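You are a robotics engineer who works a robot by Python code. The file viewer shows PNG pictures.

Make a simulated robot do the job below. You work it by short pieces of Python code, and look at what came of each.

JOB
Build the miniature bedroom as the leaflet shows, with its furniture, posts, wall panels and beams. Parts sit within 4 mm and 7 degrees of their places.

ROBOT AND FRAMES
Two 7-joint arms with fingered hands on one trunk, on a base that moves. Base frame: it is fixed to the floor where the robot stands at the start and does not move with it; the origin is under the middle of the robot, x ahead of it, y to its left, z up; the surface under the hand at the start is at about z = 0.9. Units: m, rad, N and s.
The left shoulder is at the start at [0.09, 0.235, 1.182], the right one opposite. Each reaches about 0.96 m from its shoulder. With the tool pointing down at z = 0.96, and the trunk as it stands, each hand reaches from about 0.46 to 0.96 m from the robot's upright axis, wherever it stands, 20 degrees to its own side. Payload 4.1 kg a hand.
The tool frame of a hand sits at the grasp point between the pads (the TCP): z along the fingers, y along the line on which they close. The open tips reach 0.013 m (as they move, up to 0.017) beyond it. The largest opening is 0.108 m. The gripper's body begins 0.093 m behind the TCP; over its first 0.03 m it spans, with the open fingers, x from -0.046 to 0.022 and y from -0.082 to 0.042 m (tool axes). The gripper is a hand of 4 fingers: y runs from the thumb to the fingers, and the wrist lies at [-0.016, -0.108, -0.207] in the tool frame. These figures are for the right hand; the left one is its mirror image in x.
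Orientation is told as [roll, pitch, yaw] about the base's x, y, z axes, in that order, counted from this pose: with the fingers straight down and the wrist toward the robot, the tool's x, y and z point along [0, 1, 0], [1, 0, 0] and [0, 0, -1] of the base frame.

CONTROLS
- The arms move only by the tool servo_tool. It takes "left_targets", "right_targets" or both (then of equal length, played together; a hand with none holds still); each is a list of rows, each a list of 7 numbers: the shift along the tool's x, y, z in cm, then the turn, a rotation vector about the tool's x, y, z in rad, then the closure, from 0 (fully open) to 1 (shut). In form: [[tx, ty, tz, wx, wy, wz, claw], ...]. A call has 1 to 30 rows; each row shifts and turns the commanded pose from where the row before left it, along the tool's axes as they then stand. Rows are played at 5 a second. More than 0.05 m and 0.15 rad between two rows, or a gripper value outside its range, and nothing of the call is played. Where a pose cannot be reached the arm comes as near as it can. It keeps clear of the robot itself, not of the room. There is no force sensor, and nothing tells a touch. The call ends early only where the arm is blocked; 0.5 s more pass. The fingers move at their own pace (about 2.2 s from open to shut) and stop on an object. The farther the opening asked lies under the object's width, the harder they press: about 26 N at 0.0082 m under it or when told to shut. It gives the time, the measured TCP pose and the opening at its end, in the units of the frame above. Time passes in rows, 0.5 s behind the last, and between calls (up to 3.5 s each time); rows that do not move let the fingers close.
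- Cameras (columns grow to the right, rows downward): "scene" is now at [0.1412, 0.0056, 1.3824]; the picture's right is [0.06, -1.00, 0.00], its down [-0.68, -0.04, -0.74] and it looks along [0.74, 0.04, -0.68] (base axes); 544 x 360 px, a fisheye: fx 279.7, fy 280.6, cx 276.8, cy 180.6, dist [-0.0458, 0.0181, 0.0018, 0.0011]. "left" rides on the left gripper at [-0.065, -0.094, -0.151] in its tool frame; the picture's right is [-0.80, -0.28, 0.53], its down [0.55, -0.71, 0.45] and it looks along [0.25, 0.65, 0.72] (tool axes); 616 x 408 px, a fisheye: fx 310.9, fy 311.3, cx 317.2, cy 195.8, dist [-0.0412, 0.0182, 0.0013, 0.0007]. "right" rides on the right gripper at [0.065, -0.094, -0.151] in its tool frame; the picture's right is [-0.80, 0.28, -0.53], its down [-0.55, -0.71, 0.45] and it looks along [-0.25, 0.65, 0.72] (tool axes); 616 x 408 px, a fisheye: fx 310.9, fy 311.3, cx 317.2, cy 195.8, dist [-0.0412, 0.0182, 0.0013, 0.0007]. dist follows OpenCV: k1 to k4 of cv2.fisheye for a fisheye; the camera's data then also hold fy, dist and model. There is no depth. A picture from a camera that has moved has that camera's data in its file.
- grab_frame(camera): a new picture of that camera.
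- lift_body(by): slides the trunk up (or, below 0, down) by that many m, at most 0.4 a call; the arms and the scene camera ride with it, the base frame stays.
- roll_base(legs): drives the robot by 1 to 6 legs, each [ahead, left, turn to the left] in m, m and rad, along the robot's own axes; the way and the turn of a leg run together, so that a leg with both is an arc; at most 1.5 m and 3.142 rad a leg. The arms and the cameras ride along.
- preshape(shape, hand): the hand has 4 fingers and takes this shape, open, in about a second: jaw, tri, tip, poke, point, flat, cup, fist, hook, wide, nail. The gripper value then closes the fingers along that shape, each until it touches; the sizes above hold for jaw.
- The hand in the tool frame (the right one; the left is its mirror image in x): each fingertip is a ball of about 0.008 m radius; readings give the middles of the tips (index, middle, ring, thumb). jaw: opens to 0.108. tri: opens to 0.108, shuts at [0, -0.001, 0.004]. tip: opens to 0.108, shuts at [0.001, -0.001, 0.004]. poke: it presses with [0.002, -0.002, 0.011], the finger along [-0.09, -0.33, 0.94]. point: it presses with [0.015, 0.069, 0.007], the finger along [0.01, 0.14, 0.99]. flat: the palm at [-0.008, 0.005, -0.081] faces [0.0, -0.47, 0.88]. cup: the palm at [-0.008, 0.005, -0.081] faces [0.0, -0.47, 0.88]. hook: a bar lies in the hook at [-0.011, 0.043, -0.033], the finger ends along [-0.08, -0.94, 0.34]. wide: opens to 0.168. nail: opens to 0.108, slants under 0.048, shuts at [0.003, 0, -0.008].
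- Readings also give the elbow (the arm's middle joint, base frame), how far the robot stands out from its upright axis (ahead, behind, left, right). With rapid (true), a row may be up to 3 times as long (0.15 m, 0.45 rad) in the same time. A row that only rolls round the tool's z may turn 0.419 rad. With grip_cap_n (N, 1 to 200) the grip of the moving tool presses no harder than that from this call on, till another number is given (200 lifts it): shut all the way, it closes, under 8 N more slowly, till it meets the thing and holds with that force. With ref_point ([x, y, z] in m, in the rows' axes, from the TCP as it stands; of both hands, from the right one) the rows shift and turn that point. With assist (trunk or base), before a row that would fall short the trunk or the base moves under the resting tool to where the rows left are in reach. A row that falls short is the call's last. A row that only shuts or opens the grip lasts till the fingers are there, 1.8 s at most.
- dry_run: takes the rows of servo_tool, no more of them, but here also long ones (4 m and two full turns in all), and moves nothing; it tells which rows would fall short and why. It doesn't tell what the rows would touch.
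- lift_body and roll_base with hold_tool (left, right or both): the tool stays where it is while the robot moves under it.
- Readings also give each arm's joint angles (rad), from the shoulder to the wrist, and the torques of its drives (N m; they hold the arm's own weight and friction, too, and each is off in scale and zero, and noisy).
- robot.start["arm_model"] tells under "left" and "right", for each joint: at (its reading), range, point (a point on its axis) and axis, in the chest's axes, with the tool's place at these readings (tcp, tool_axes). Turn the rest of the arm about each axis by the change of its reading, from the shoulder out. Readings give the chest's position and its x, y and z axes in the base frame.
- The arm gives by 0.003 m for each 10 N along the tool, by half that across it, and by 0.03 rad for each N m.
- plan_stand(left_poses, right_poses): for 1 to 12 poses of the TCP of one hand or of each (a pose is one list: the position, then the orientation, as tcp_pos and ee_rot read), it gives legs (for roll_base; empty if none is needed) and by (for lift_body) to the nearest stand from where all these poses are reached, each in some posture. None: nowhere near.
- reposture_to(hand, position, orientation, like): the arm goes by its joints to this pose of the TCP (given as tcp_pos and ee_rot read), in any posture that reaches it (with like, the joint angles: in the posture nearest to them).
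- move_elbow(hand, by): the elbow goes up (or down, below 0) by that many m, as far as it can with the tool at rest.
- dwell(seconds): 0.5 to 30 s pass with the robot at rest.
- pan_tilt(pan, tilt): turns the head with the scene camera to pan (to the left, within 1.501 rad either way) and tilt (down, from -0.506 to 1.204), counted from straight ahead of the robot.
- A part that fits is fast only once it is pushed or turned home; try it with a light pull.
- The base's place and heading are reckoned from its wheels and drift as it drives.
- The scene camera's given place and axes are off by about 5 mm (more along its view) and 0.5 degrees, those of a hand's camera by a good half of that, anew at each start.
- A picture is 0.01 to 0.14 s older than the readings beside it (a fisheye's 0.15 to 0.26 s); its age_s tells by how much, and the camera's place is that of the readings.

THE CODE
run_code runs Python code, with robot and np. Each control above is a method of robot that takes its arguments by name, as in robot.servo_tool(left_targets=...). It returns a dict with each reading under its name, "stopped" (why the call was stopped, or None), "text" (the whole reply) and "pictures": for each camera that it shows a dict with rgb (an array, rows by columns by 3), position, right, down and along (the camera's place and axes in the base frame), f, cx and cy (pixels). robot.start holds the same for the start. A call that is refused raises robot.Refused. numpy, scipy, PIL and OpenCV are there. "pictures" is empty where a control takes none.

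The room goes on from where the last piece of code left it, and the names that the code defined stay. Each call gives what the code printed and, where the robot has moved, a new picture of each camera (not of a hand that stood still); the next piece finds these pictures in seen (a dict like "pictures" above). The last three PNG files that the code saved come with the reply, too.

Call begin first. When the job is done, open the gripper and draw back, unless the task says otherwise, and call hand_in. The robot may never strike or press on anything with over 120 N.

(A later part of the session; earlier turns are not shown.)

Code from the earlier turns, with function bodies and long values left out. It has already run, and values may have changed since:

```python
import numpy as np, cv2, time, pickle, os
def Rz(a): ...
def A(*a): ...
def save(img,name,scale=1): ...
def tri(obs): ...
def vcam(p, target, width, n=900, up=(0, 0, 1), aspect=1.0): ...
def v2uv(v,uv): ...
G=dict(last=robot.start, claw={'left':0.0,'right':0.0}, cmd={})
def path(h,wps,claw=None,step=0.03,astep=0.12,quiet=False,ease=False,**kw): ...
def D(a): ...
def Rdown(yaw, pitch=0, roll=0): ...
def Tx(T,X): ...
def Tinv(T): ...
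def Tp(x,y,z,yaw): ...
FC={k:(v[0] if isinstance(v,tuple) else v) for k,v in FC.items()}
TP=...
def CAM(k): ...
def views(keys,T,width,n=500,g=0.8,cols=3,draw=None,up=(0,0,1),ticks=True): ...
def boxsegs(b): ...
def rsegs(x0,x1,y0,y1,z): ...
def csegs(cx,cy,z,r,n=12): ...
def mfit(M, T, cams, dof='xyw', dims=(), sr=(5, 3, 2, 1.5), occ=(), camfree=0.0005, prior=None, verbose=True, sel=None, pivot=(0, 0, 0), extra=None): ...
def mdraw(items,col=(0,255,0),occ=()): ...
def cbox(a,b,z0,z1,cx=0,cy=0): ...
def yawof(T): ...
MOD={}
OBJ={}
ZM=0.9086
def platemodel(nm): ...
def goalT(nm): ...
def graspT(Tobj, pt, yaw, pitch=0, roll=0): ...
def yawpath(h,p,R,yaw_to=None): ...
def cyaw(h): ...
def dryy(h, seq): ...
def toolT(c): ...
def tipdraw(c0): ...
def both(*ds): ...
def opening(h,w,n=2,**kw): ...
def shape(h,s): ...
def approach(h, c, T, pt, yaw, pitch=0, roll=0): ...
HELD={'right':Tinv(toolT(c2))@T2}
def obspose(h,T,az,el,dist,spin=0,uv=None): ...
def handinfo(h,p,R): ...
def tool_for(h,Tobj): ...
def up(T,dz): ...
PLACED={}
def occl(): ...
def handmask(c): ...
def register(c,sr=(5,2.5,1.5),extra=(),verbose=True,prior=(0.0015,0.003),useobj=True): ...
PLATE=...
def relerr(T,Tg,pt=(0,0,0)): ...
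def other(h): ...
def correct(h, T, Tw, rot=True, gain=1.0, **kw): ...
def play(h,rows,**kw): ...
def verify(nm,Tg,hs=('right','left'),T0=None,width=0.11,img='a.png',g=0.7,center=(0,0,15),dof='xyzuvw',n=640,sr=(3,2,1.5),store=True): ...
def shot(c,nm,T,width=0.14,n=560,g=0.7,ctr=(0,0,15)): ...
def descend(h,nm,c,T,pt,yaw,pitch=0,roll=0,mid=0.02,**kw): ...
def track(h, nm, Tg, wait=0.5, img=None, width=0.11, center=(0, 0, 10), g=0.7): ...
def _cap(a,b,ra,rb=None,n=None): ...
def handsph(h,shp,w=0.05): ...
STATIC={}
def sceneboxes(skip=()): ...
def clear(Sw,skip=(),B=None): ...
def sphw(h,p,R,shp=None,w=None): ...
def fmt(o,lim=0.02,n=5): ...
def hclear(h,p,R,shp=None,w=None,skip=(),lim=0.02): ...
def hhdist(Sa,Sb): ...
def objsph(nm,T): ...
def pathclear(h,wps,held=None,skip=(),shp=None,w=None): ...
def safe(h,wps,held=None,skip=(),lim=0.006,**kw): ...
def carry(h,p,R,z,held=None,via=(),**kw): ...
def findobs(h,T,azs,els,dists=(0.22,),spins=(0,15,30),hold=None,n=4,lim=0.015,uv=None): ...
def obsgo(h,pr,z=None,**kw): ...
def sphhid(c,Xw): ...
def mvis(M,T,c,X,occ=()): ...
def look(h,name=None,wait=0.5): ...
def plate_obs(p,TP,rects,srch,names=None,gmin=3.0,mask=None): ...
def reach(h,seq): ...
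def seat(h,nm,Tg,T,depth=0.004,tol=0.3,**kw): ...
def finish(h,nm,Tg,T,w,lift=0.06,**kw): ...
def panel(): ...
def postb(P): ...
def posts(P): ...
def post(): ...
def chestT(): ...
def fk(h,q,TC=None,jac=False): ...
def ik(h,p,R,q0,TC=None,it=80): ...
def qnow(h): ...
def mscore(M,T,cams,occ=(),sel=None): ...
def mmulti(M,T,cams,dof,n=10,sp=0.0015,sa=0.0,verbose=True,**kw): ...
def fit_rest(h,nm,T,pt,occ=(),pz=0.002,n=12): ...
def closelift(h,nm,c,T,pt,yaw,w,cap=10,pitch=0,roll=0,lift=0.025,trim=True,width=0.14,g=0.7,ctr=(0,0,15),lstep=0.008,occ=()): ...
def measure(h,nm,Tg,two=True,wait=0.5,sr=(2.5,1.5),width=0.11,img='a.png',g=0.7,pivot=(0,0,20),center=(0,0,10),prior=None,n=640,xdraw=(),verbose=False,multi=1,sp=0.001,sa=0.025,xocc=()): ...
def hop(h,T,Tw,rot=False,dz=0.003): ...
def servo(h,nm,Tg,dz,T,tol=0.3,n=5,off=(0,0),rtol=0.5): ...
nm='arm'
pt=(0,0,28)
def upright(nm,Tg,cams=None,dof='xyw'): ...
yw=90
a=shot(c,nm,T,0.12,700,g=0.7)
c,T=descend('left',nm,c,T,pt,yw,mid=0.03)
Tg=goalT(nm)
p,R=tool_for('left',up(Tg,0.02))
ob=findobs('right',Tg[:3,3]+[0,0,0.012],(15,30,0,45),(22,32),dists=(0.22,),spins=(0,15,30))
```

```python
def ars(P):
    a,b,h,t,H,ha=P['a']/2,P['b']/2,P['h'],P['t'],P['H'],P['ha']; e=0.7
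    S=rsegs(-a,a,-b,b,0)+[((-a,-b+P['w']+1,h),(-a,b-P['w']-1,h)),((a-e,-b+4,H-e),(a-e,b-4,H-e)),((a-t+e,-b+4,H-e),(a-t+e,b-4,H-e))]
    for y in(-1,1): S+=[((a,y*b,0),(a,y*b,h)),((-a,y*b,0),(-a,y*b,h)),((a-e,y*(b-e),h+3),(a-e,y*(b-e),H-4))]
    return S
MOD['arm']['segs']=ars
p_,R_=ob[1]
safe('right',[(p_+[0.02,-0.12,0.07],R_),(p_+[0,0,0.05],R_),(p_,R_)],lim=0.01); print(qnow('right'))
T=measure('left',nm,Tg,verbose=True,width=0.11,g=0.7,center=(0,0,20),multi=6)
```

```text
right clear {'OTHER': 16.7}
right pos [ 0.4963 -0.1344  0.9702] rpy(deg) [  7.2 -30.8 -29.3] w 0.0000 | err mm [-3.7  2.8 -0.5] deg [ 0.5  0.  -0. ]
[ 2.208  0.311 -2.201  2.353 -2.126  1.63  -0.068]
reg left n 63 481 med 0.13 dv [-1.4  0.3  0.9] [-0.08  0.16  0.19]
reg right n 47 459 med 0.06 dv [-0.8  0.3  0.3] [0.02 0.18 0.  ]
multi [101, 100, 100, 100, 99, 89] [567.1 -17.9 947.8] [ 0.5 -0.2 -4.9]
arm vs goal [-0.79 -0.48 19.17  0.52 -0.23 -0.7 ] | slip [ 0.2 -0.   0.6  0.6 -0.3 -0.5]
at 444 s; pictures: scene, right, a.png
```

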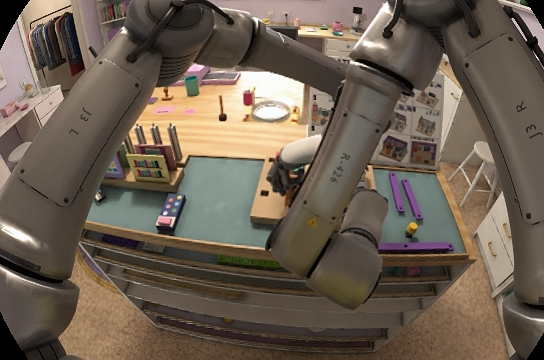

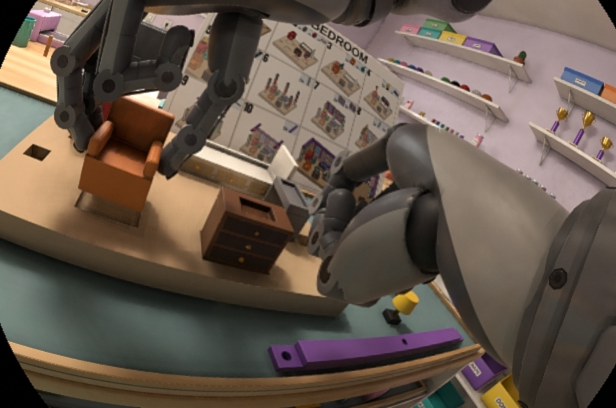

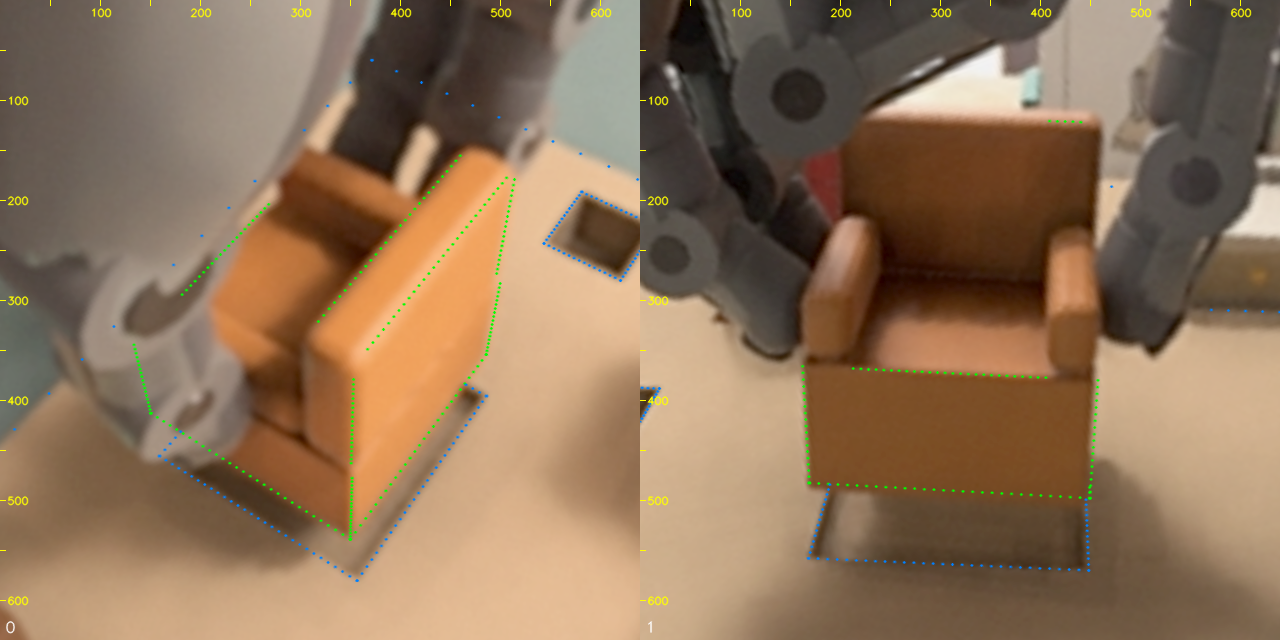

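```python
cs=G['meas'][0]; FC['lbeamlow']=cs[1]
T=mfit(MOD['arm'],T,cs,'xyzuvw',('h','H','t'),sr=(2,1.5,1.2),prior=[0.002]*3+[0.02]*3,pivot=(0,0,20),occ=occl()); HELD['left']=Tinv(toolT(cs[0]))@T; print(relerr(T,Tg))
T=seat('left',nm,Tg,T,g=0.7,center=(0,0,20),width=0.11)
```

```text
fit [566.8 -17.6 946.5] [ 0.9  0.1 -4.7] sd {'x': 0.09, 'y': 0.11, 'z': 0.2, 'u': 0.41, 'v': 0.25, 'w': 0.13} {'h': '23.41(0.19)', 'H': '53.84(0.34)', 't': '9.60(0.21)'} n/med [(90, 0.13), (63, 0.17)]
[-1.0965 -0.1812 17.9013  0.9426  0.0592 -0.5199]
arm vs goal [-0.04  0.04 12.01 -0.26  0.55 -0.07] | slip [-0.2 -0.4  0.4 -0.7  0.5 -0. ]
arm tracked [-0.34  0.11  6.61 -0.17  0.13 -0.05]
arm tracked [-0.07 -0.41  5.99 -0.18  0.09 -0.05]
arm tracked [ 0.21 -0.48  5.76 -0.17  0.08 -0.04]
arm tracked [ 0.39  0.83  6.2  -0.17  0.12 -0.05]
arm tracked [-0.21 -0.13  5.87 -0.17  0.12 -0.05]
arm vs goal [-0.08 -0.19  1.7   0.02  1.01 -0.34] | slip [-0.4  0.2  0.1  0.2  0.9 -0.3]
at 454 s; pictures: scene, left, a.png
```

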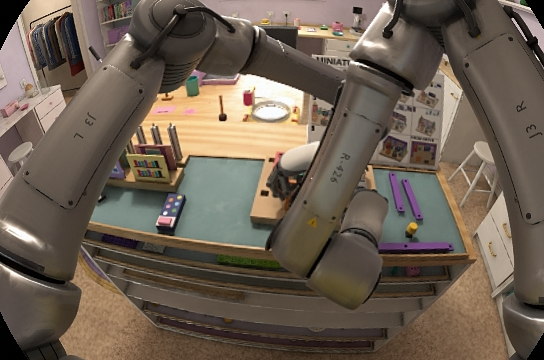

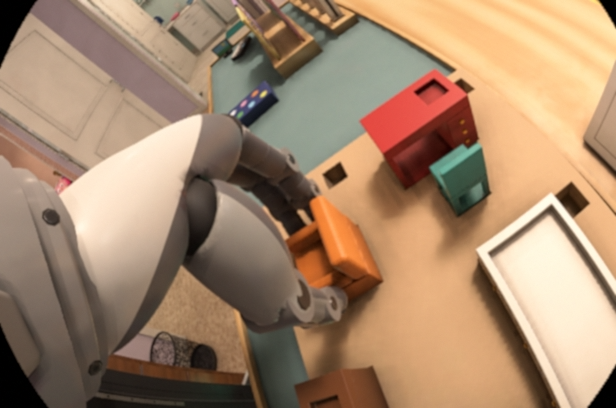

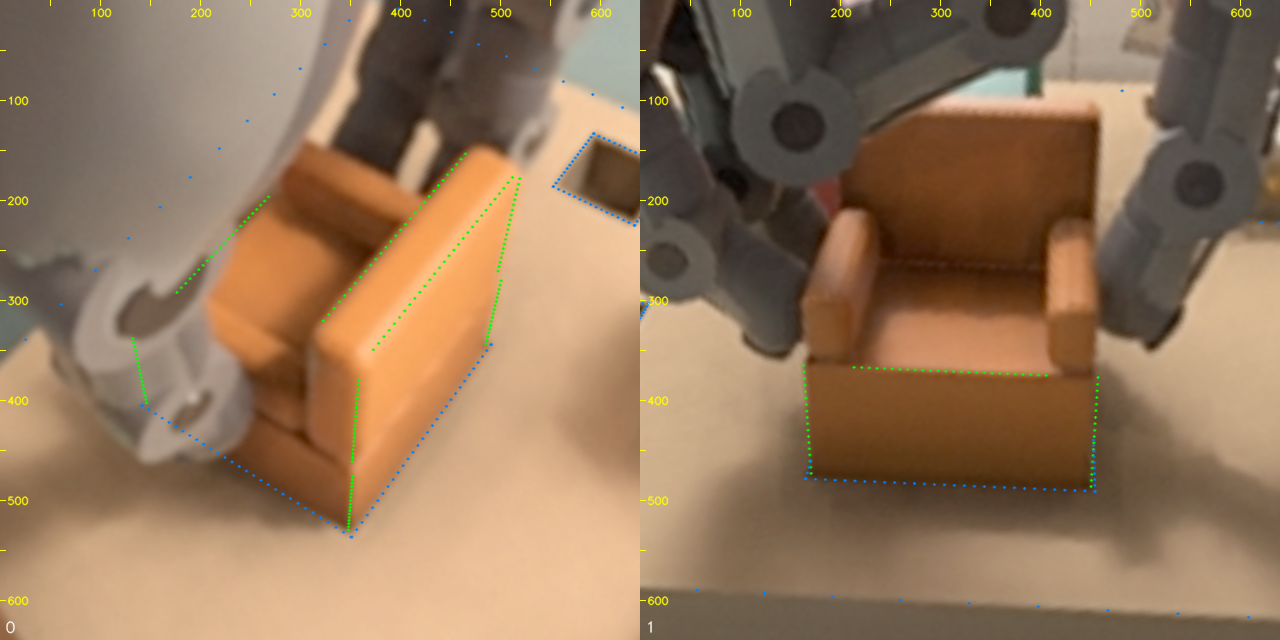

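```python
T=finish('left',nm,Tg,T,0.060,g=0.7,sr=(2,1.5),width=0.11,center=(0,0,22))
upright('arm',Tg)
def lampb(P): return [cbox(P['a'],P['a'],0,P['h']),cbox(P['r1']*1.41,P['r1']*1.41,P['z0'],P['z1']),cbox(P['r1']*1.85,P['r1']*0.76,P['z0'],P['z1']),cbox(P['r1']*0.76,P['r1']*1.85,P['z0'],P['z1']),
                      cbox(P['r0']*1.4,P['r0']*1.4,P['z0'],P['z0']+1),cbox(P['r0']*1.84,P['r0']*0.75,P['z0'],P['z0']+1),cbox(P['r0']*0.75,P['r0']*1.84,P['z0'],P['z0']+1)]
def lamps(P): return boxsegs(cbox(P['a'],P['a'],0,P['h']))+csegs(0,0,P['z0'],P['r0'],20)+csegs(0,0,P['z1'],P['r1'],20)
MOD['lamp']=dict(P=dict(a=16,h=6,z0=17,z1=38,r0=12,r1=9.5),boxes=lampb,segs=lamps,cboxes=lambda P:[cbox(16,16,0,7),cbox(22,22,15,P['z1'])])
ks=['pr1','pr4','pr5','pc2','lbeamlow','lc8']
views(ks,(0.495,-0.28,0.925),0.07)
X,e=tri([(CAM(k),v2uv(vcam(CAM(k),(0.495,-0.28,0.925),0.07,500),q)) for k,q in[('pr1',(288,184)),('pr4',(221,205)),('pr5',(205,142)),('pc2',(210,118))]]); print(X,e)
OBJ['lamp']=Tp(X[0],X[1],ZM,0); MOD['lamp']['P']['z1']=(X[2]-ZM)*1000
best=[]
for y in range(-40,50,10):
    T=mfit(MOD['lamp'],Tp(X[0],X[1],ZM,D(y)),ks,'xyw',sr=(2,1.5),verbose=False); best.append((mscore(MOD['lamp'],T,G['fitcams'],sel=lambda X:X[:,2]<10),round(yawof(T),1),T))
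print([(round(b[0]),b[1]) for b in best]); T=max(best,key=lambda b:b[0])[2]
OBJ['lamp']=mfit(MOD['lamp'],T,ks,'xyw',('a','h','z0','z1','r0','r1'),sr=(2.5,1.5,1.2))
save(views(G['fitcams'],OBJ['lamp'][:3,3]+[0,0,0.02],0.065,draw=mdraw([(MOD['lamp'],OBJ['lamp'])]),g=0.6),'b.png')
```

```text
arm tracked [-0.19  0.18  0.04 -0.04  1.01 -0.31]
arm final vs goal [ 0.39  0.12 -0.16 -0.36 -0.29 -0.3 ]
arm upright [ 0.12  0.25  0.    0.    0.   -0.12]
[ 0.5007 -0.2824  0.9445] [0.9155722901213282, 0.9575608426741987, 0.35299224218938136, 0.10784263151492694]
[(88, np.float64(-22.2)), (115, np.float64(-13.8)), (117, np.float64(-11.7)), (119, np.float64(-10.7)), (116, np.float64(-9.6)), (108, np.float64(-6.9)), (59, np.float64(11.5)), (44, np.float64(31.1)), (49, np.float64(42.7))]
fit [ 500.4 -283.   908.6] [  0.    0.  -11.7] sd {'x': 0.15, 'y': 0.23, 'w': 0.91} {'a': '15.24(0.14)', 'h': '6.83(0.20)', 'z0': '19.98(0.23)', 'z1': '35.72(0.17)', 'r0': '12.14(0.11)', 'r1': '9.69(0.08)'} n/med [(50, 0.35), (64, 0.16), (72, 0.16), (72, 0.23), (61, 0.27), (52, 0.16)]
at 459 s; pictures: scene, left, a.png, b.png
```

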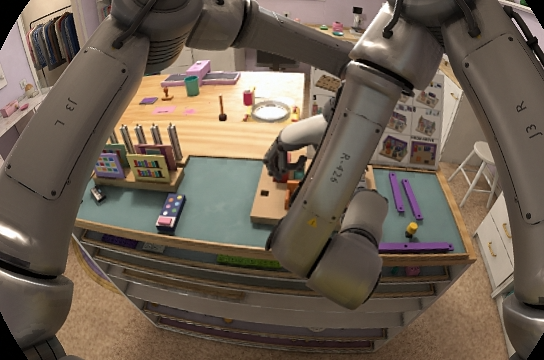

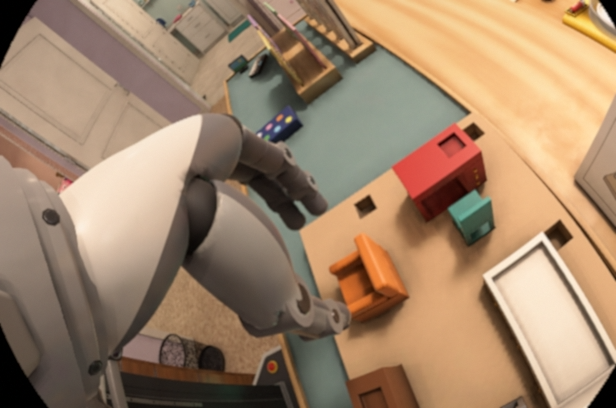

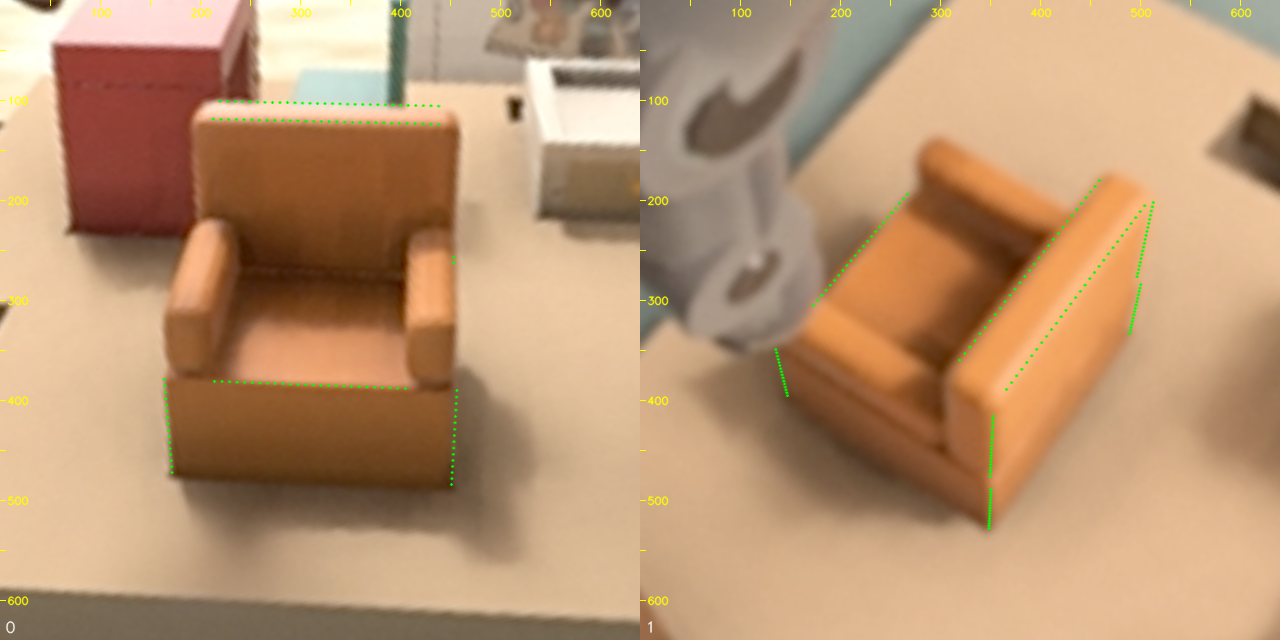

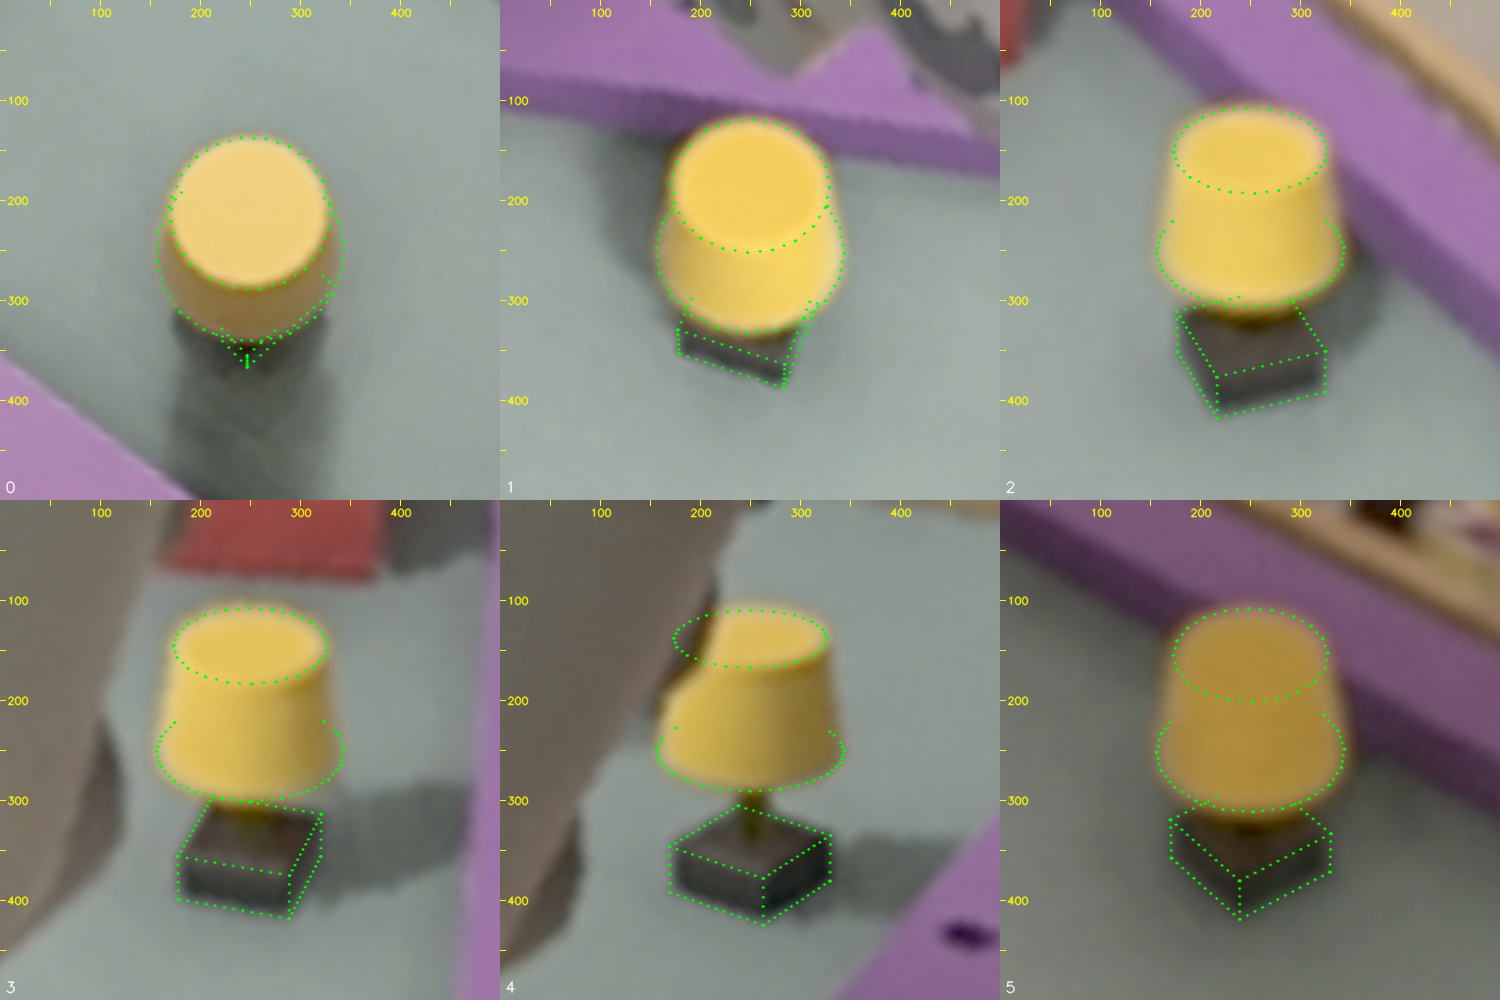

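```python
src=open('lib4.py').read()
a=src.index('def mobs('); b=src.index('def mfit(')
f=src[a:b].replace("        a,b,cc=g[j,m-1:m+2]; ds=0.25*0.5*(a-cc)/(a-2*b+cc-1e-9); q=uv[j]+n[j]*(s[m]+ds)\n",
"""        m0=m; gl_=gl[j]
        for _ in range(3):
            if m+2<len(s) and gl_[m+1]>gl_[m]: m+=1
            elif m>1 and gl_[m-1]>gl_[m]: m-=1
        if not(gl_[m]>=gl_[m-1] and gl_[m]>=gl_[m+1]): m=m0; gl_=g[j]
        a,b,cc=gl_[m-1:m+2]; ds=0.25*0.5*(a-cc)/(a-2*b+cc-1e-9); q=uv[j]+n[j]*(s[m]+ds); m=m0
""").replace("    ok=infov(c,uv)","    gv2=gaussian_filter1d(255*(np.clip(pr,0,255)/255.)**2.0,1.6,axis=1,order=1)*4; l2=gv2@np.array([.3,.59,.11]); gl=np.sqrt(l2**2+0.35*((gv2-l2[...,None])**2).sum(-1))\n    ok=infov(c,uv)")
open('lib12.py','w').write(f); exec(f)
OBJ['lamp']=mfit(MOD['lamp'],OBJ['lamp'],ks,'xyw',('a','h','z0','z1','r0','r1'),sr=(1.5,1.2))
MOD['lamp']['P'].update(a=16,h=7,z0=20,z1=36,r0=12,r1=9.5); STATIC.pop('lamp')
safe('left',[((0.58,0.1,1.08),None),((0.58,0.22,1.08),Rdown(30,-10))]); shape('left','fist')
safe('right',[((0.50,-0.20,1.04),None),((0.53,-0.29,1.05),Rdown(-30))])
shape('right','tri'); opening('right',0.034)
nm='lamp'; yw=-20; d=Rz(D(yw))@A(-1.4,0.7,0); pt=(d[0],d[1],28)
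p,R=graspT(OBJ[nm],pt,yw)
safe('right',[(p+[0,0,0.03],R,0.015)])
c,T=fit_rest('right',nm,OBJ[nm],pt,n=6)
a=shot(c,nm,T,0.09,600,g=0.7)
c,T=descend('right',nm,c,T,pt,yw,n=6)
save(np.hstack([a,shot(c,nm,T,0.09,600,g=0.7)]),'a.png')
```

```text
fit [ 500.3 -282.8  908.6] [  0.    0.  -11.6] sd {'x': 0.15, 'y': 0.22, 'w': 0.84} {'a': '15.87(0.14)', 'h': '7.23(0.20)', 'z0': '20.43(0.21)', 'z1': '35.83(0.17)', 'r0': '11.97(0.10)', 'r1': '9.41(0.08)'} n/med [(53, 0.23), (64, 0.13), (73, 0.16), (73, 0.18), (60, 0.24), (51, 0.11)]
left clear {}
left pos [0.5813 0.2186 1.0787] rpy(deg) [  0.3 -10.1  29.7] w 0.0605 | err mm [ 1.3 -1.4 -1.3] deg [ 0.3  0.  -0.3]
right clear {}
right pos [ 0.5285 -0.2902  1.0484] rpy(deg) [  0.7   0.1 -30. ] w 0.0000 | err mm [-1.5 -0.2 -1.6] deg [ 0.6 -0.3  0. ]
right clear {'lamp': 16.2}
right pos [ 0.4968 -0.2829  0.9694] rpy(deg) [  0.5   0.2 -31.5] w 0.0336 | err mm [-2.7 -1.4 -0.9] deg [ 0.5 -0.1  0.1]
multi [44, 44, 44, 44, 44, 43] [ 499.6 -282.7  906.6] [  0.    0.  -11.8]
  grasp point in tool [ 1.6  2.2 31.6]
multi [47, 45, 45, 45, 43, 20] [ 500.8 -283.1  905.9] [  0.    0.  -11.8]
  grasp point in tool [-1.9  1.  -1.7]
  tips in obj [[25.4, 3.4, 25.3], [18.8, -14.7, 26.5], [-18.2, -19.7, 89.9], [-27.8, 10.5, 27.1]]
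at 475 s; pictures: scene, right, left, a.png
```

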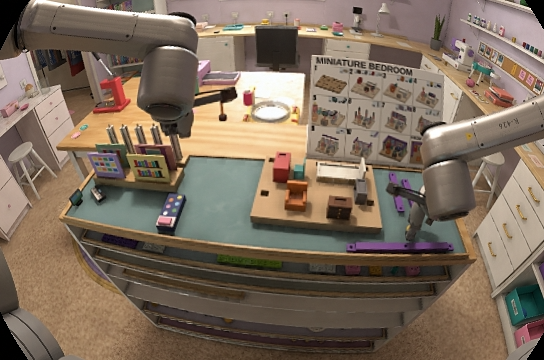

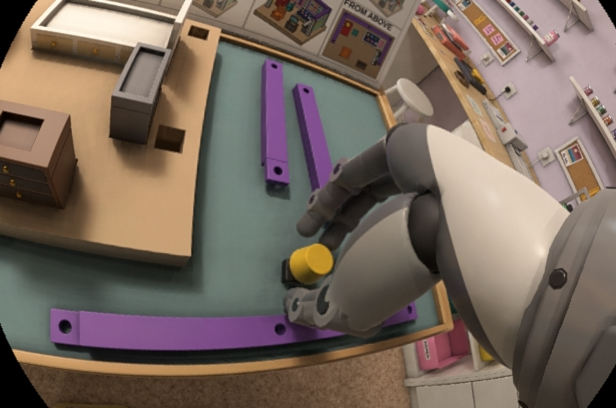

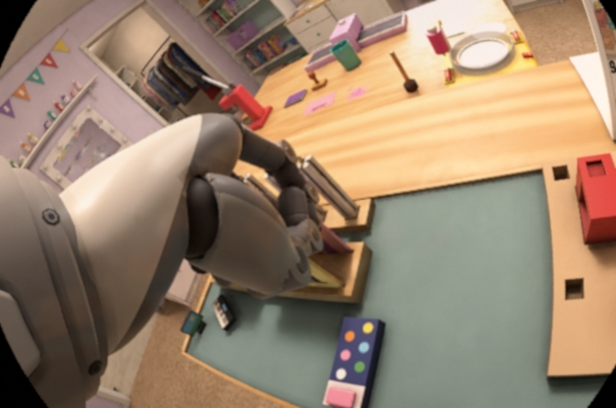

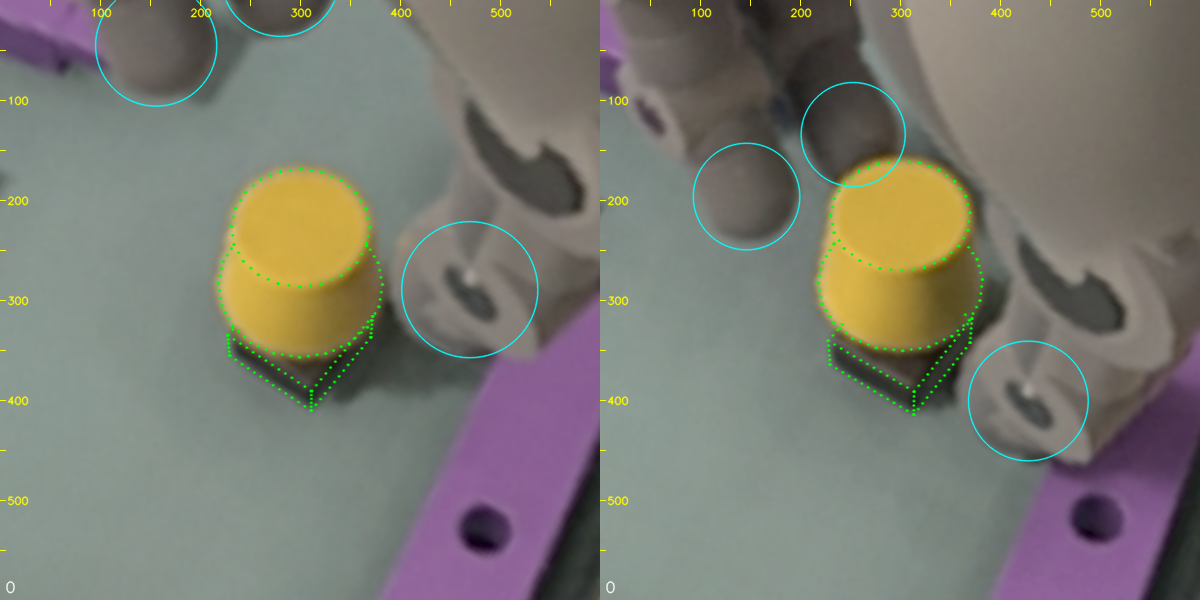

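```python
def fit_reg(h,nm,T,pt,occ=(),n=6,c=None):
    c=register(c or look(h)); T=T.copy()
    T=mmulti(MOD[nm],T,[c],'xyw',n=n,sp=0.0015,camfree=0,prior=[0.003]*3+[.02]*3,occ=occ)
    print('  grasp point in tool',np.round(Tx(Tinv(toolT(c))@T,np.array(pt)*0.001)*1000-[0,0,3.7],1))
    return c,T
c,T=fit_reg('right',nm,OBJ[nm],pt,c=c)
p,R=approach('right',c,T,pt,yw); path('right',[(p+[0,0,0.003],R),(p,R)],quiet=True)
c,T=fit_reg('right',nm,OBJ[nm],pt)
opening('right',0.026,1)
closelift('right',nm,c,T,pt,yw,0.021,cap=5,width=0.08,g=0.7,ctr=(0,0,20),trim=False)
```

```text
reg right n 61 430 med 0.08 dv [0.7 0.  0.3] [ 0.06 -0.03  0.12]
multi [43, 43, 43, 43, 43, 40] [ 500.3 -282.3  908.6] [  0.    0.  -11.5]
  grasp point in tool [-1.  -0.4 -4.3]
reg right n 61 427 med 0.10 dv [-0.2  1.  -0.3] [0.1  0.02 0.1 ]
multi [43, 43, 42, 42, 42, 41] [ 500.3 -282.3  908.6] [  0.    0.  -11.5]
  grasp point in tool [ 0.9 -0.3 -0.5]
  width 0.0142
multi [28, 27, 26, 26, 25, 24, 24, 24] [ 501.4 -282.   908.4] [ -0.3   0.7 -11.9]
  tips in obj [[17.1, 3.5, 28.1], [8.1, -13.6, 27.3], [-17.2, -24.7, 100.0], [-17.0, 4.7, 28.6]]
multi [30, 28, 28, 27, 27, 24] [ 500.7 -281.3  932.6] [  0.1   0.7 -13. ]
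  slip [ 0.2  0.3 -0.6  0.3  0.  -1. ] width 0.0138
at 481 s; pictures: scene, right, b.png
```

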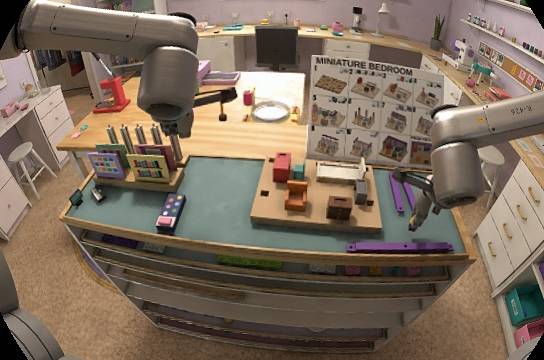

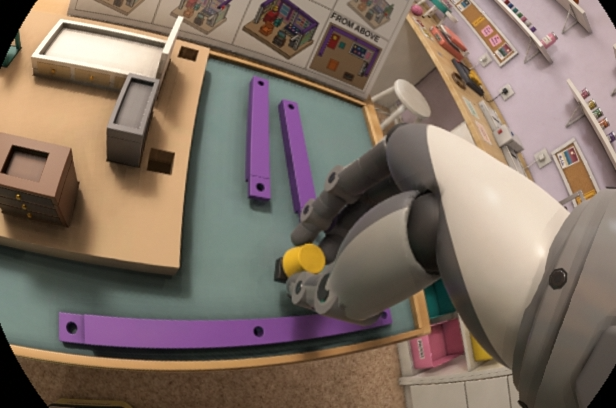

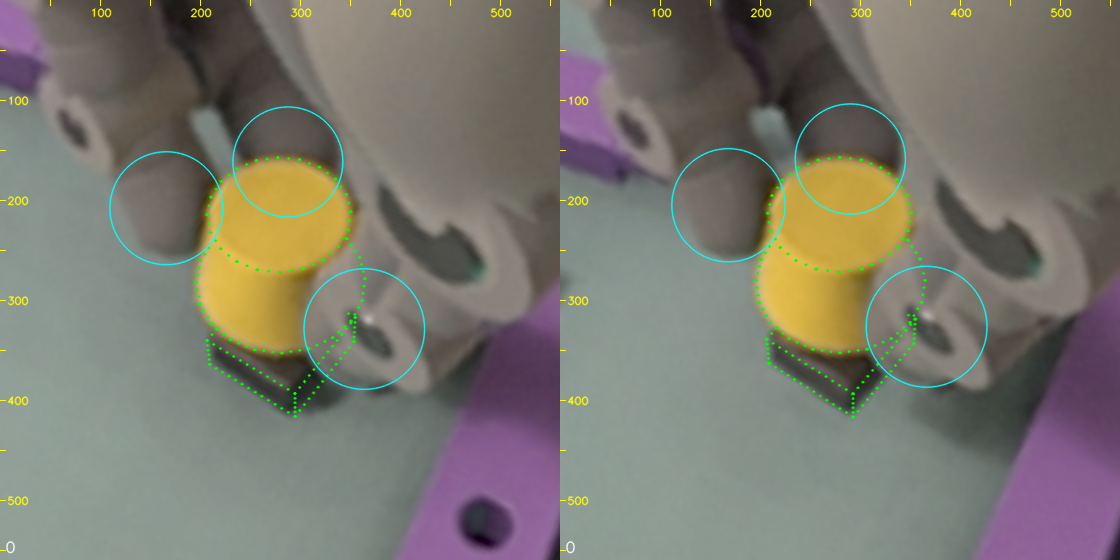

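```python
Tg=PLACED['desk']@Tp(0.017,0.002,0.044,0); p,R=tool_for('right',up(Tg,0.018))
carry('right',p,R,1.05,nm,step=0.022,astep=0.08)
ob=findobs('left',Tg[:3,3]+[0,0,0.008],(-100,-80,-120,-60,-40),(18,28),dists=(0.19,),spins=(0,15,30),n=5)
```

```text
right clear {'held-desk': 14.0}
right pos [0.6807 0.0195 1.0235] rpy(deg) [  0.2  -0.1 -22.9] w 0.0149 | err mm [-1.5  0.1  0.5] deg [ 0.4 -0.1 -0.1]
(-100, 18, 0.19, 15) cl 16 hh 50 tcp [0.807 0.034 1.014] rpy [  3. -49. -84.] wrist [0.787 0.261 1.068] cam [0.716 0.198 1.039] zmin 0.977
(-100, 28, 0.19, 0) cl 37 hh 63 tcp [0.809 0.042 0.992] rpy [ -9. -34. -70.] wrist [0.784 0.249 1.097] cam [0.713 0.185 1.07 ] zmin 0.962
(-80, 28, 0.19, 15) cl 27 hh 53 tcp [0.796 0.069 1.019] rpy [  7. -39. -66.] wrist [0.702 0.263 1.111] cam [0.655 0.185 1.07 ] zmin 0.989
(-60, 28, 0.19, 0) cl 29 hh 76 tcp [0.766 0.117 0.992] rpy [ -9. -34. -30.] wrist [0.613 0.26  1.097] cam [0.6   0.165 1.07 ] zmin 0.962
(-40, 18, 0.19, 0) cl 53 hh 91 tcp [0.727 0.14  0.984] rpy [-16. -43.  -6.] wrist [0.523 0.232 1.053] cam [0.546 0.136 1.039] zmin 0.943
at 486 s; pictures: scene, right
```

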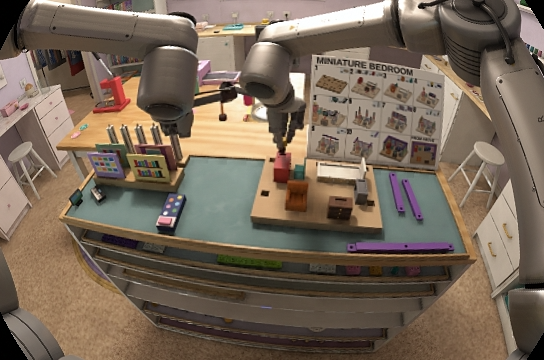

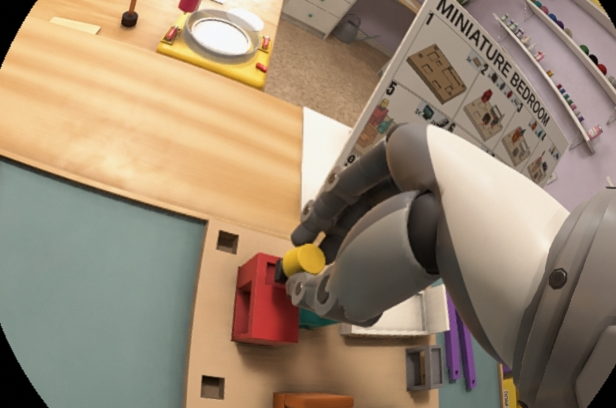

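```python
p_,R_=ob[1]
safe('left',[((0.68,0.17,1.07),Rdown(-20,-25)),(p_+[0,0.03,0.03],R_),(p_,R_)],lim=0.012); print(qnow('left'))
def deskdraw(): return (lambda im,v: mdraw([(MOD['desk'],PLACED['desk'],(0,200,255))],occ=[(MOD[nm],G['meas'][1])])(im,v),)
T=measure('right',nm,Tg,verbose=True,width=0.07,g=0.6,center=(0,0,8),multi=6,xdraw=deskdraw())
```

```text
left clear {'OTHER': 16.9}
left pos [0.8107 0.0397 0.9893] rpy(deg) [ -8.9 -34.1 -70.1] w 0.0002 | err mm [ 1.2 -2.1 -2.4] deg [ 0.3  0.1 -0.3]
[ 1.663  0.513 -2.093  0.571 -2.594 -1.077 -1.573]
reg right n 54 484 med 0.11 dv [ 0.3  0.4 -0.8] [-0.    0.23  0.05]
reg left n 64 465 med 0.16 dv [ 0.8 -1.5 -0.4] [-0.1  -0.06  0.11]
multi [78, 77, 76, 76, 75, 75] [680.6  21.2 991.5] [-0.6  0.8 -6.6]
lamp vs goal [-3.74  1.03 18.93 -0.47  0.69 -2.46] | slip [-1.2  0.1  0.8 -0.8  0.9 -2.3]
at 492 s; pictures: scene, left, a.png
```

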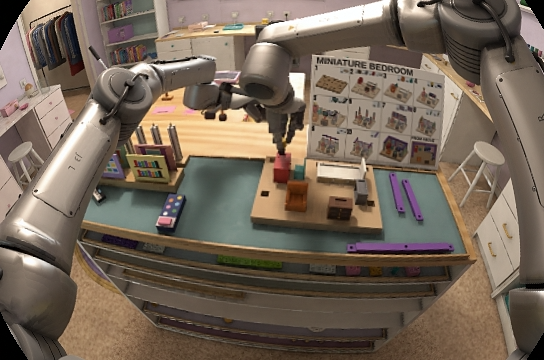

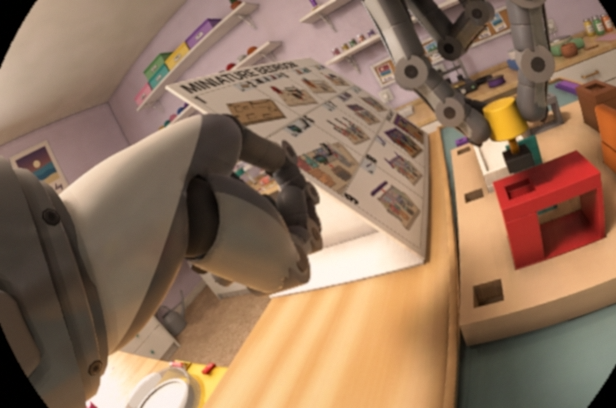

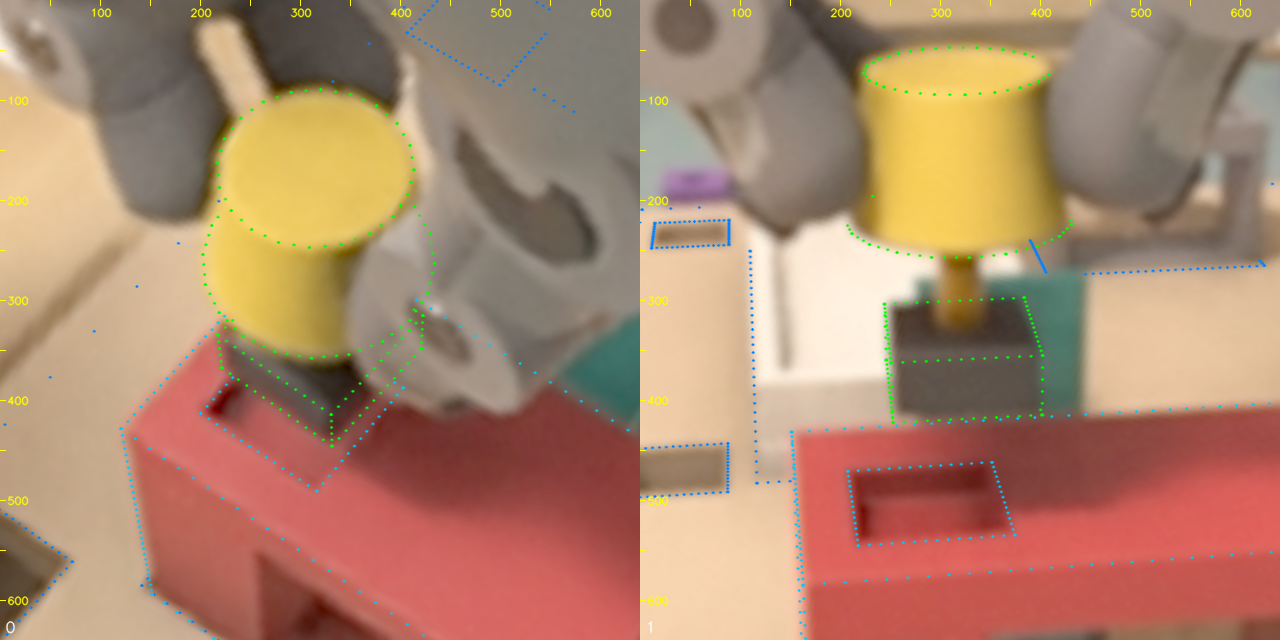

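```python
cs=G['meas'][0]; oc=occl()
M=MOD['lamp']; M['P'].update(h=7.5,z0=19,z1=35)
T1=mmulti(M,up(T,0.001),cs,'xyzuvw',n=8,sp=0.0007,sa=0.04,prior=[0.002]*3+[0.05]*3,pivot=(0,0,20),occ=oc,sr=(2,1.5))
T1=mfit(M,T1,cs,'xyzuvw',('h','z0','z1','r0','r1'),prior=[0.002]*3+[0.05]*3,pivot=(0,0,20),occ=oc,sr=(1.5,1.2,1.2))
print(relerr(T1,Tg))
G['meas']=(cs,T1)
save(views(cs,Tx(T1,A(0,0,0.012)),0.06,n=700,cols=2,g=0.55,draw=both(mdraw([(M,T1)],occ=oc),*deskdraw())),'a.png')
```

```text
multi [74, 74, 74, 74, 72, 71, 66, 50] [680.6  21.6 992.4] [ 0.1  1.  -7.8]
fit [680.6  21.4 991.8] [-1.   0.9 -8.2] sd {'x': 0.09, 'y': 0.18, 'z': 0.25, 'u': 0.43, 'v': 0.25, 'w': 0.66} {'h': '8.05(0.26)', 'z0': '19.82(0.32)', 'z1': '35.70(0.23)', 'r0': '11.67(0.19)', 'r1': '9.31(0.13)'} n/med [(37, 0.13), (68, 0.2)]
[-3.7415  1.1996 19.2289 -0.8708  0.8537 -4.0334]
at 492 s; pictures: a.png
```

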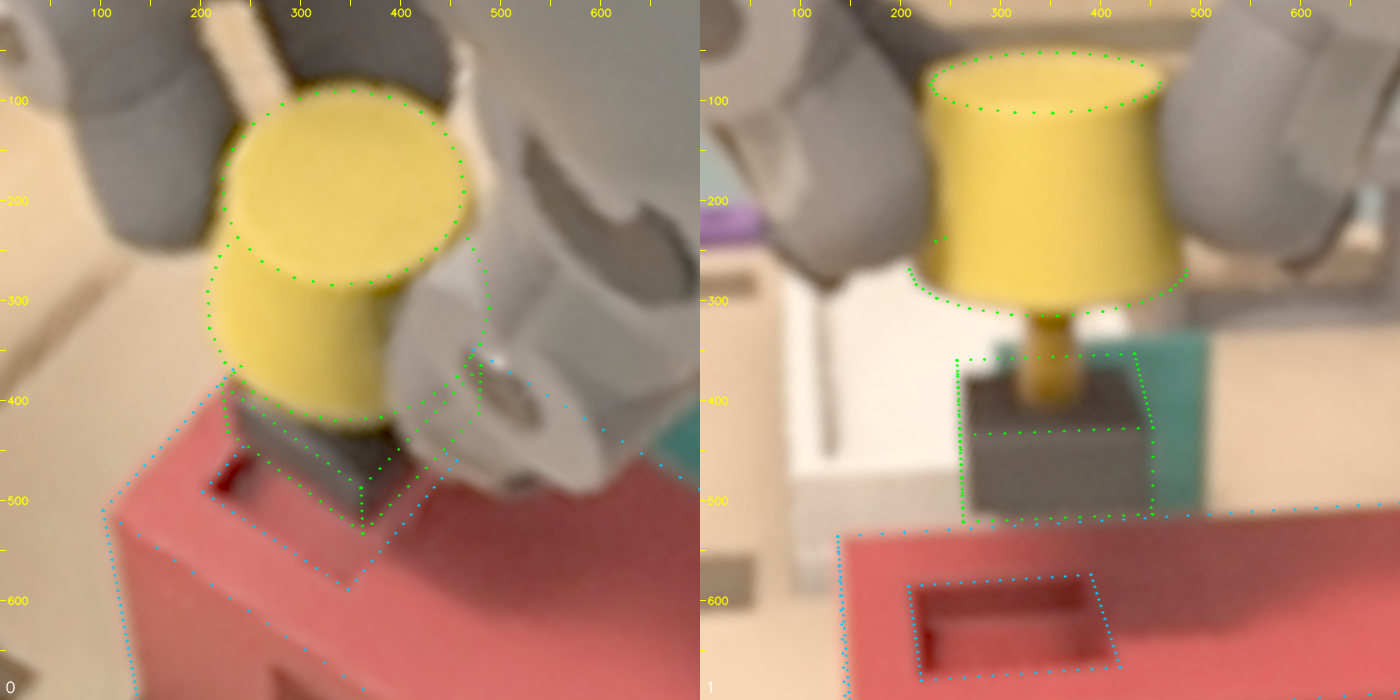

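```python
M['P'].update(h=8,z0=20,z1=36,r0=12,r1=9.4)
T=mfit(M,T1,cs,'xyzuvw',prior=[0.002]*3+[0.05]*3,pivot=(0,0,20),occ=oc,sr=(1.5,1.2)); HELD['right']=Tinv(toolT(cs[0]))@T; print(relerr(T,Tg))
correct('right',T,up(Tg,0.012))
T=measure('right',nm,Tg,width=0.06,g=0.9,center=(0,0,8),multi=4,sp=0.0004,xdraw=deskdraw(),sr=(1.5,1.2))
```

```text
fit [680.6  21.3 991.5] [-0.4  0.8 -8.1] sd {'x': 0.09, 'y': 0.17, 'z': 0.13, 'u': 0.4, 'v': 0.25, 'w': 0.66} {} n/med [(38, 0.26), (68, 0.26)]
[-3.7112  1.1207 18.9261 -0.2523  0.7249 -3.972 ]
multi [64, 63, 63, 61] [684.8  19.5 985.2] [ 0.   0.3 -5.3]
lamp vs goal [ 0.65 -0.3  12.64  0.14  0.12 -1.13] | slip [ 0.   0.1  0.4  0.1 -0.2 -1.2]
at 494 s; pictures: scene, right, a.png
```

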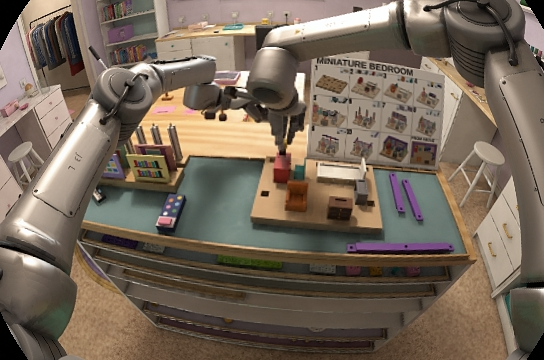

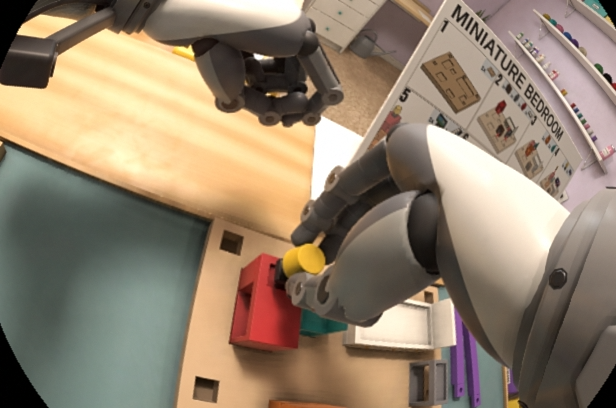

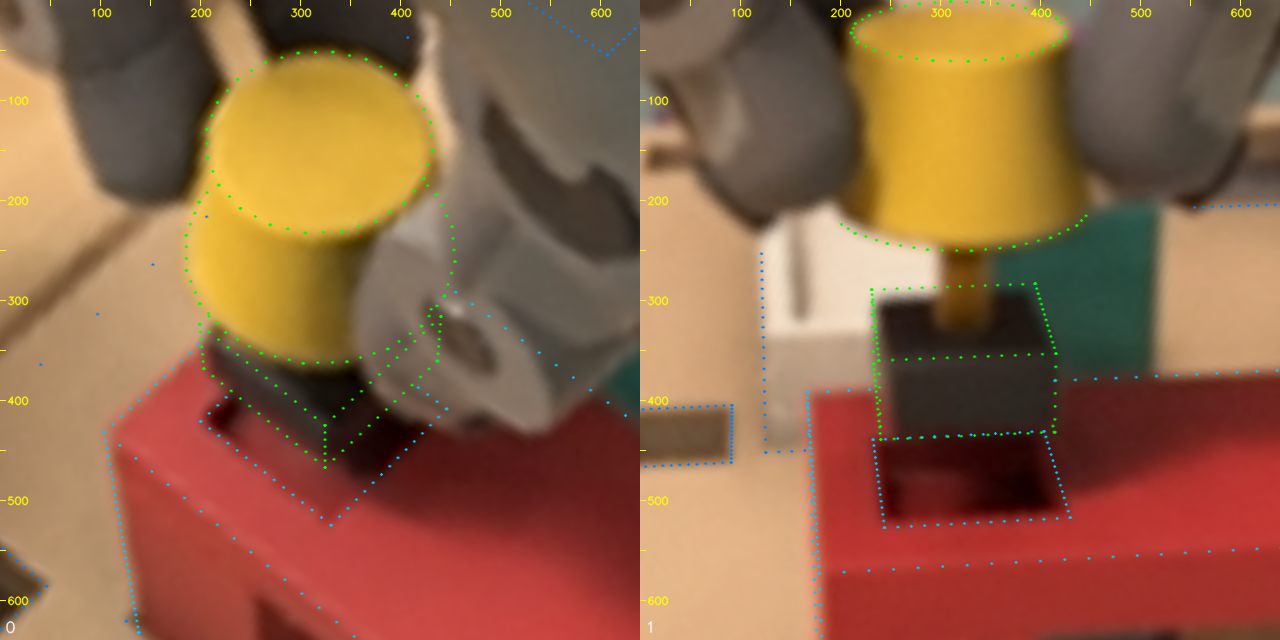

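```python
T=servo('right',nm,Tg,0.0058,T,tol=0.3)
correct('right',T,up(Tg,0.0018),rot=False,step=0.002)
T=measure('right',nm,Tg,width=0.06,g=0.9,center=(0,0,12),multi=3,sp=0.0004,xdraw=deskdraw(),sr=(1.5,1.2))
```

```text
lamp tracked [-0.28 -0.28  5.85  0.15 -0.33 -0.33]
multi [48, 47, 46] [684.7  18.9 973.9] [-1.5 -0.1 -5. ]
lamp vs goal [ 0.53 -0.91  1.3  -1.39 -0.17 -0.8 ] | slip [-0.  -0.8 -0.1 -1.6  0.1 -0.5]
at 497 s; pictures: scene, right, a.png
```

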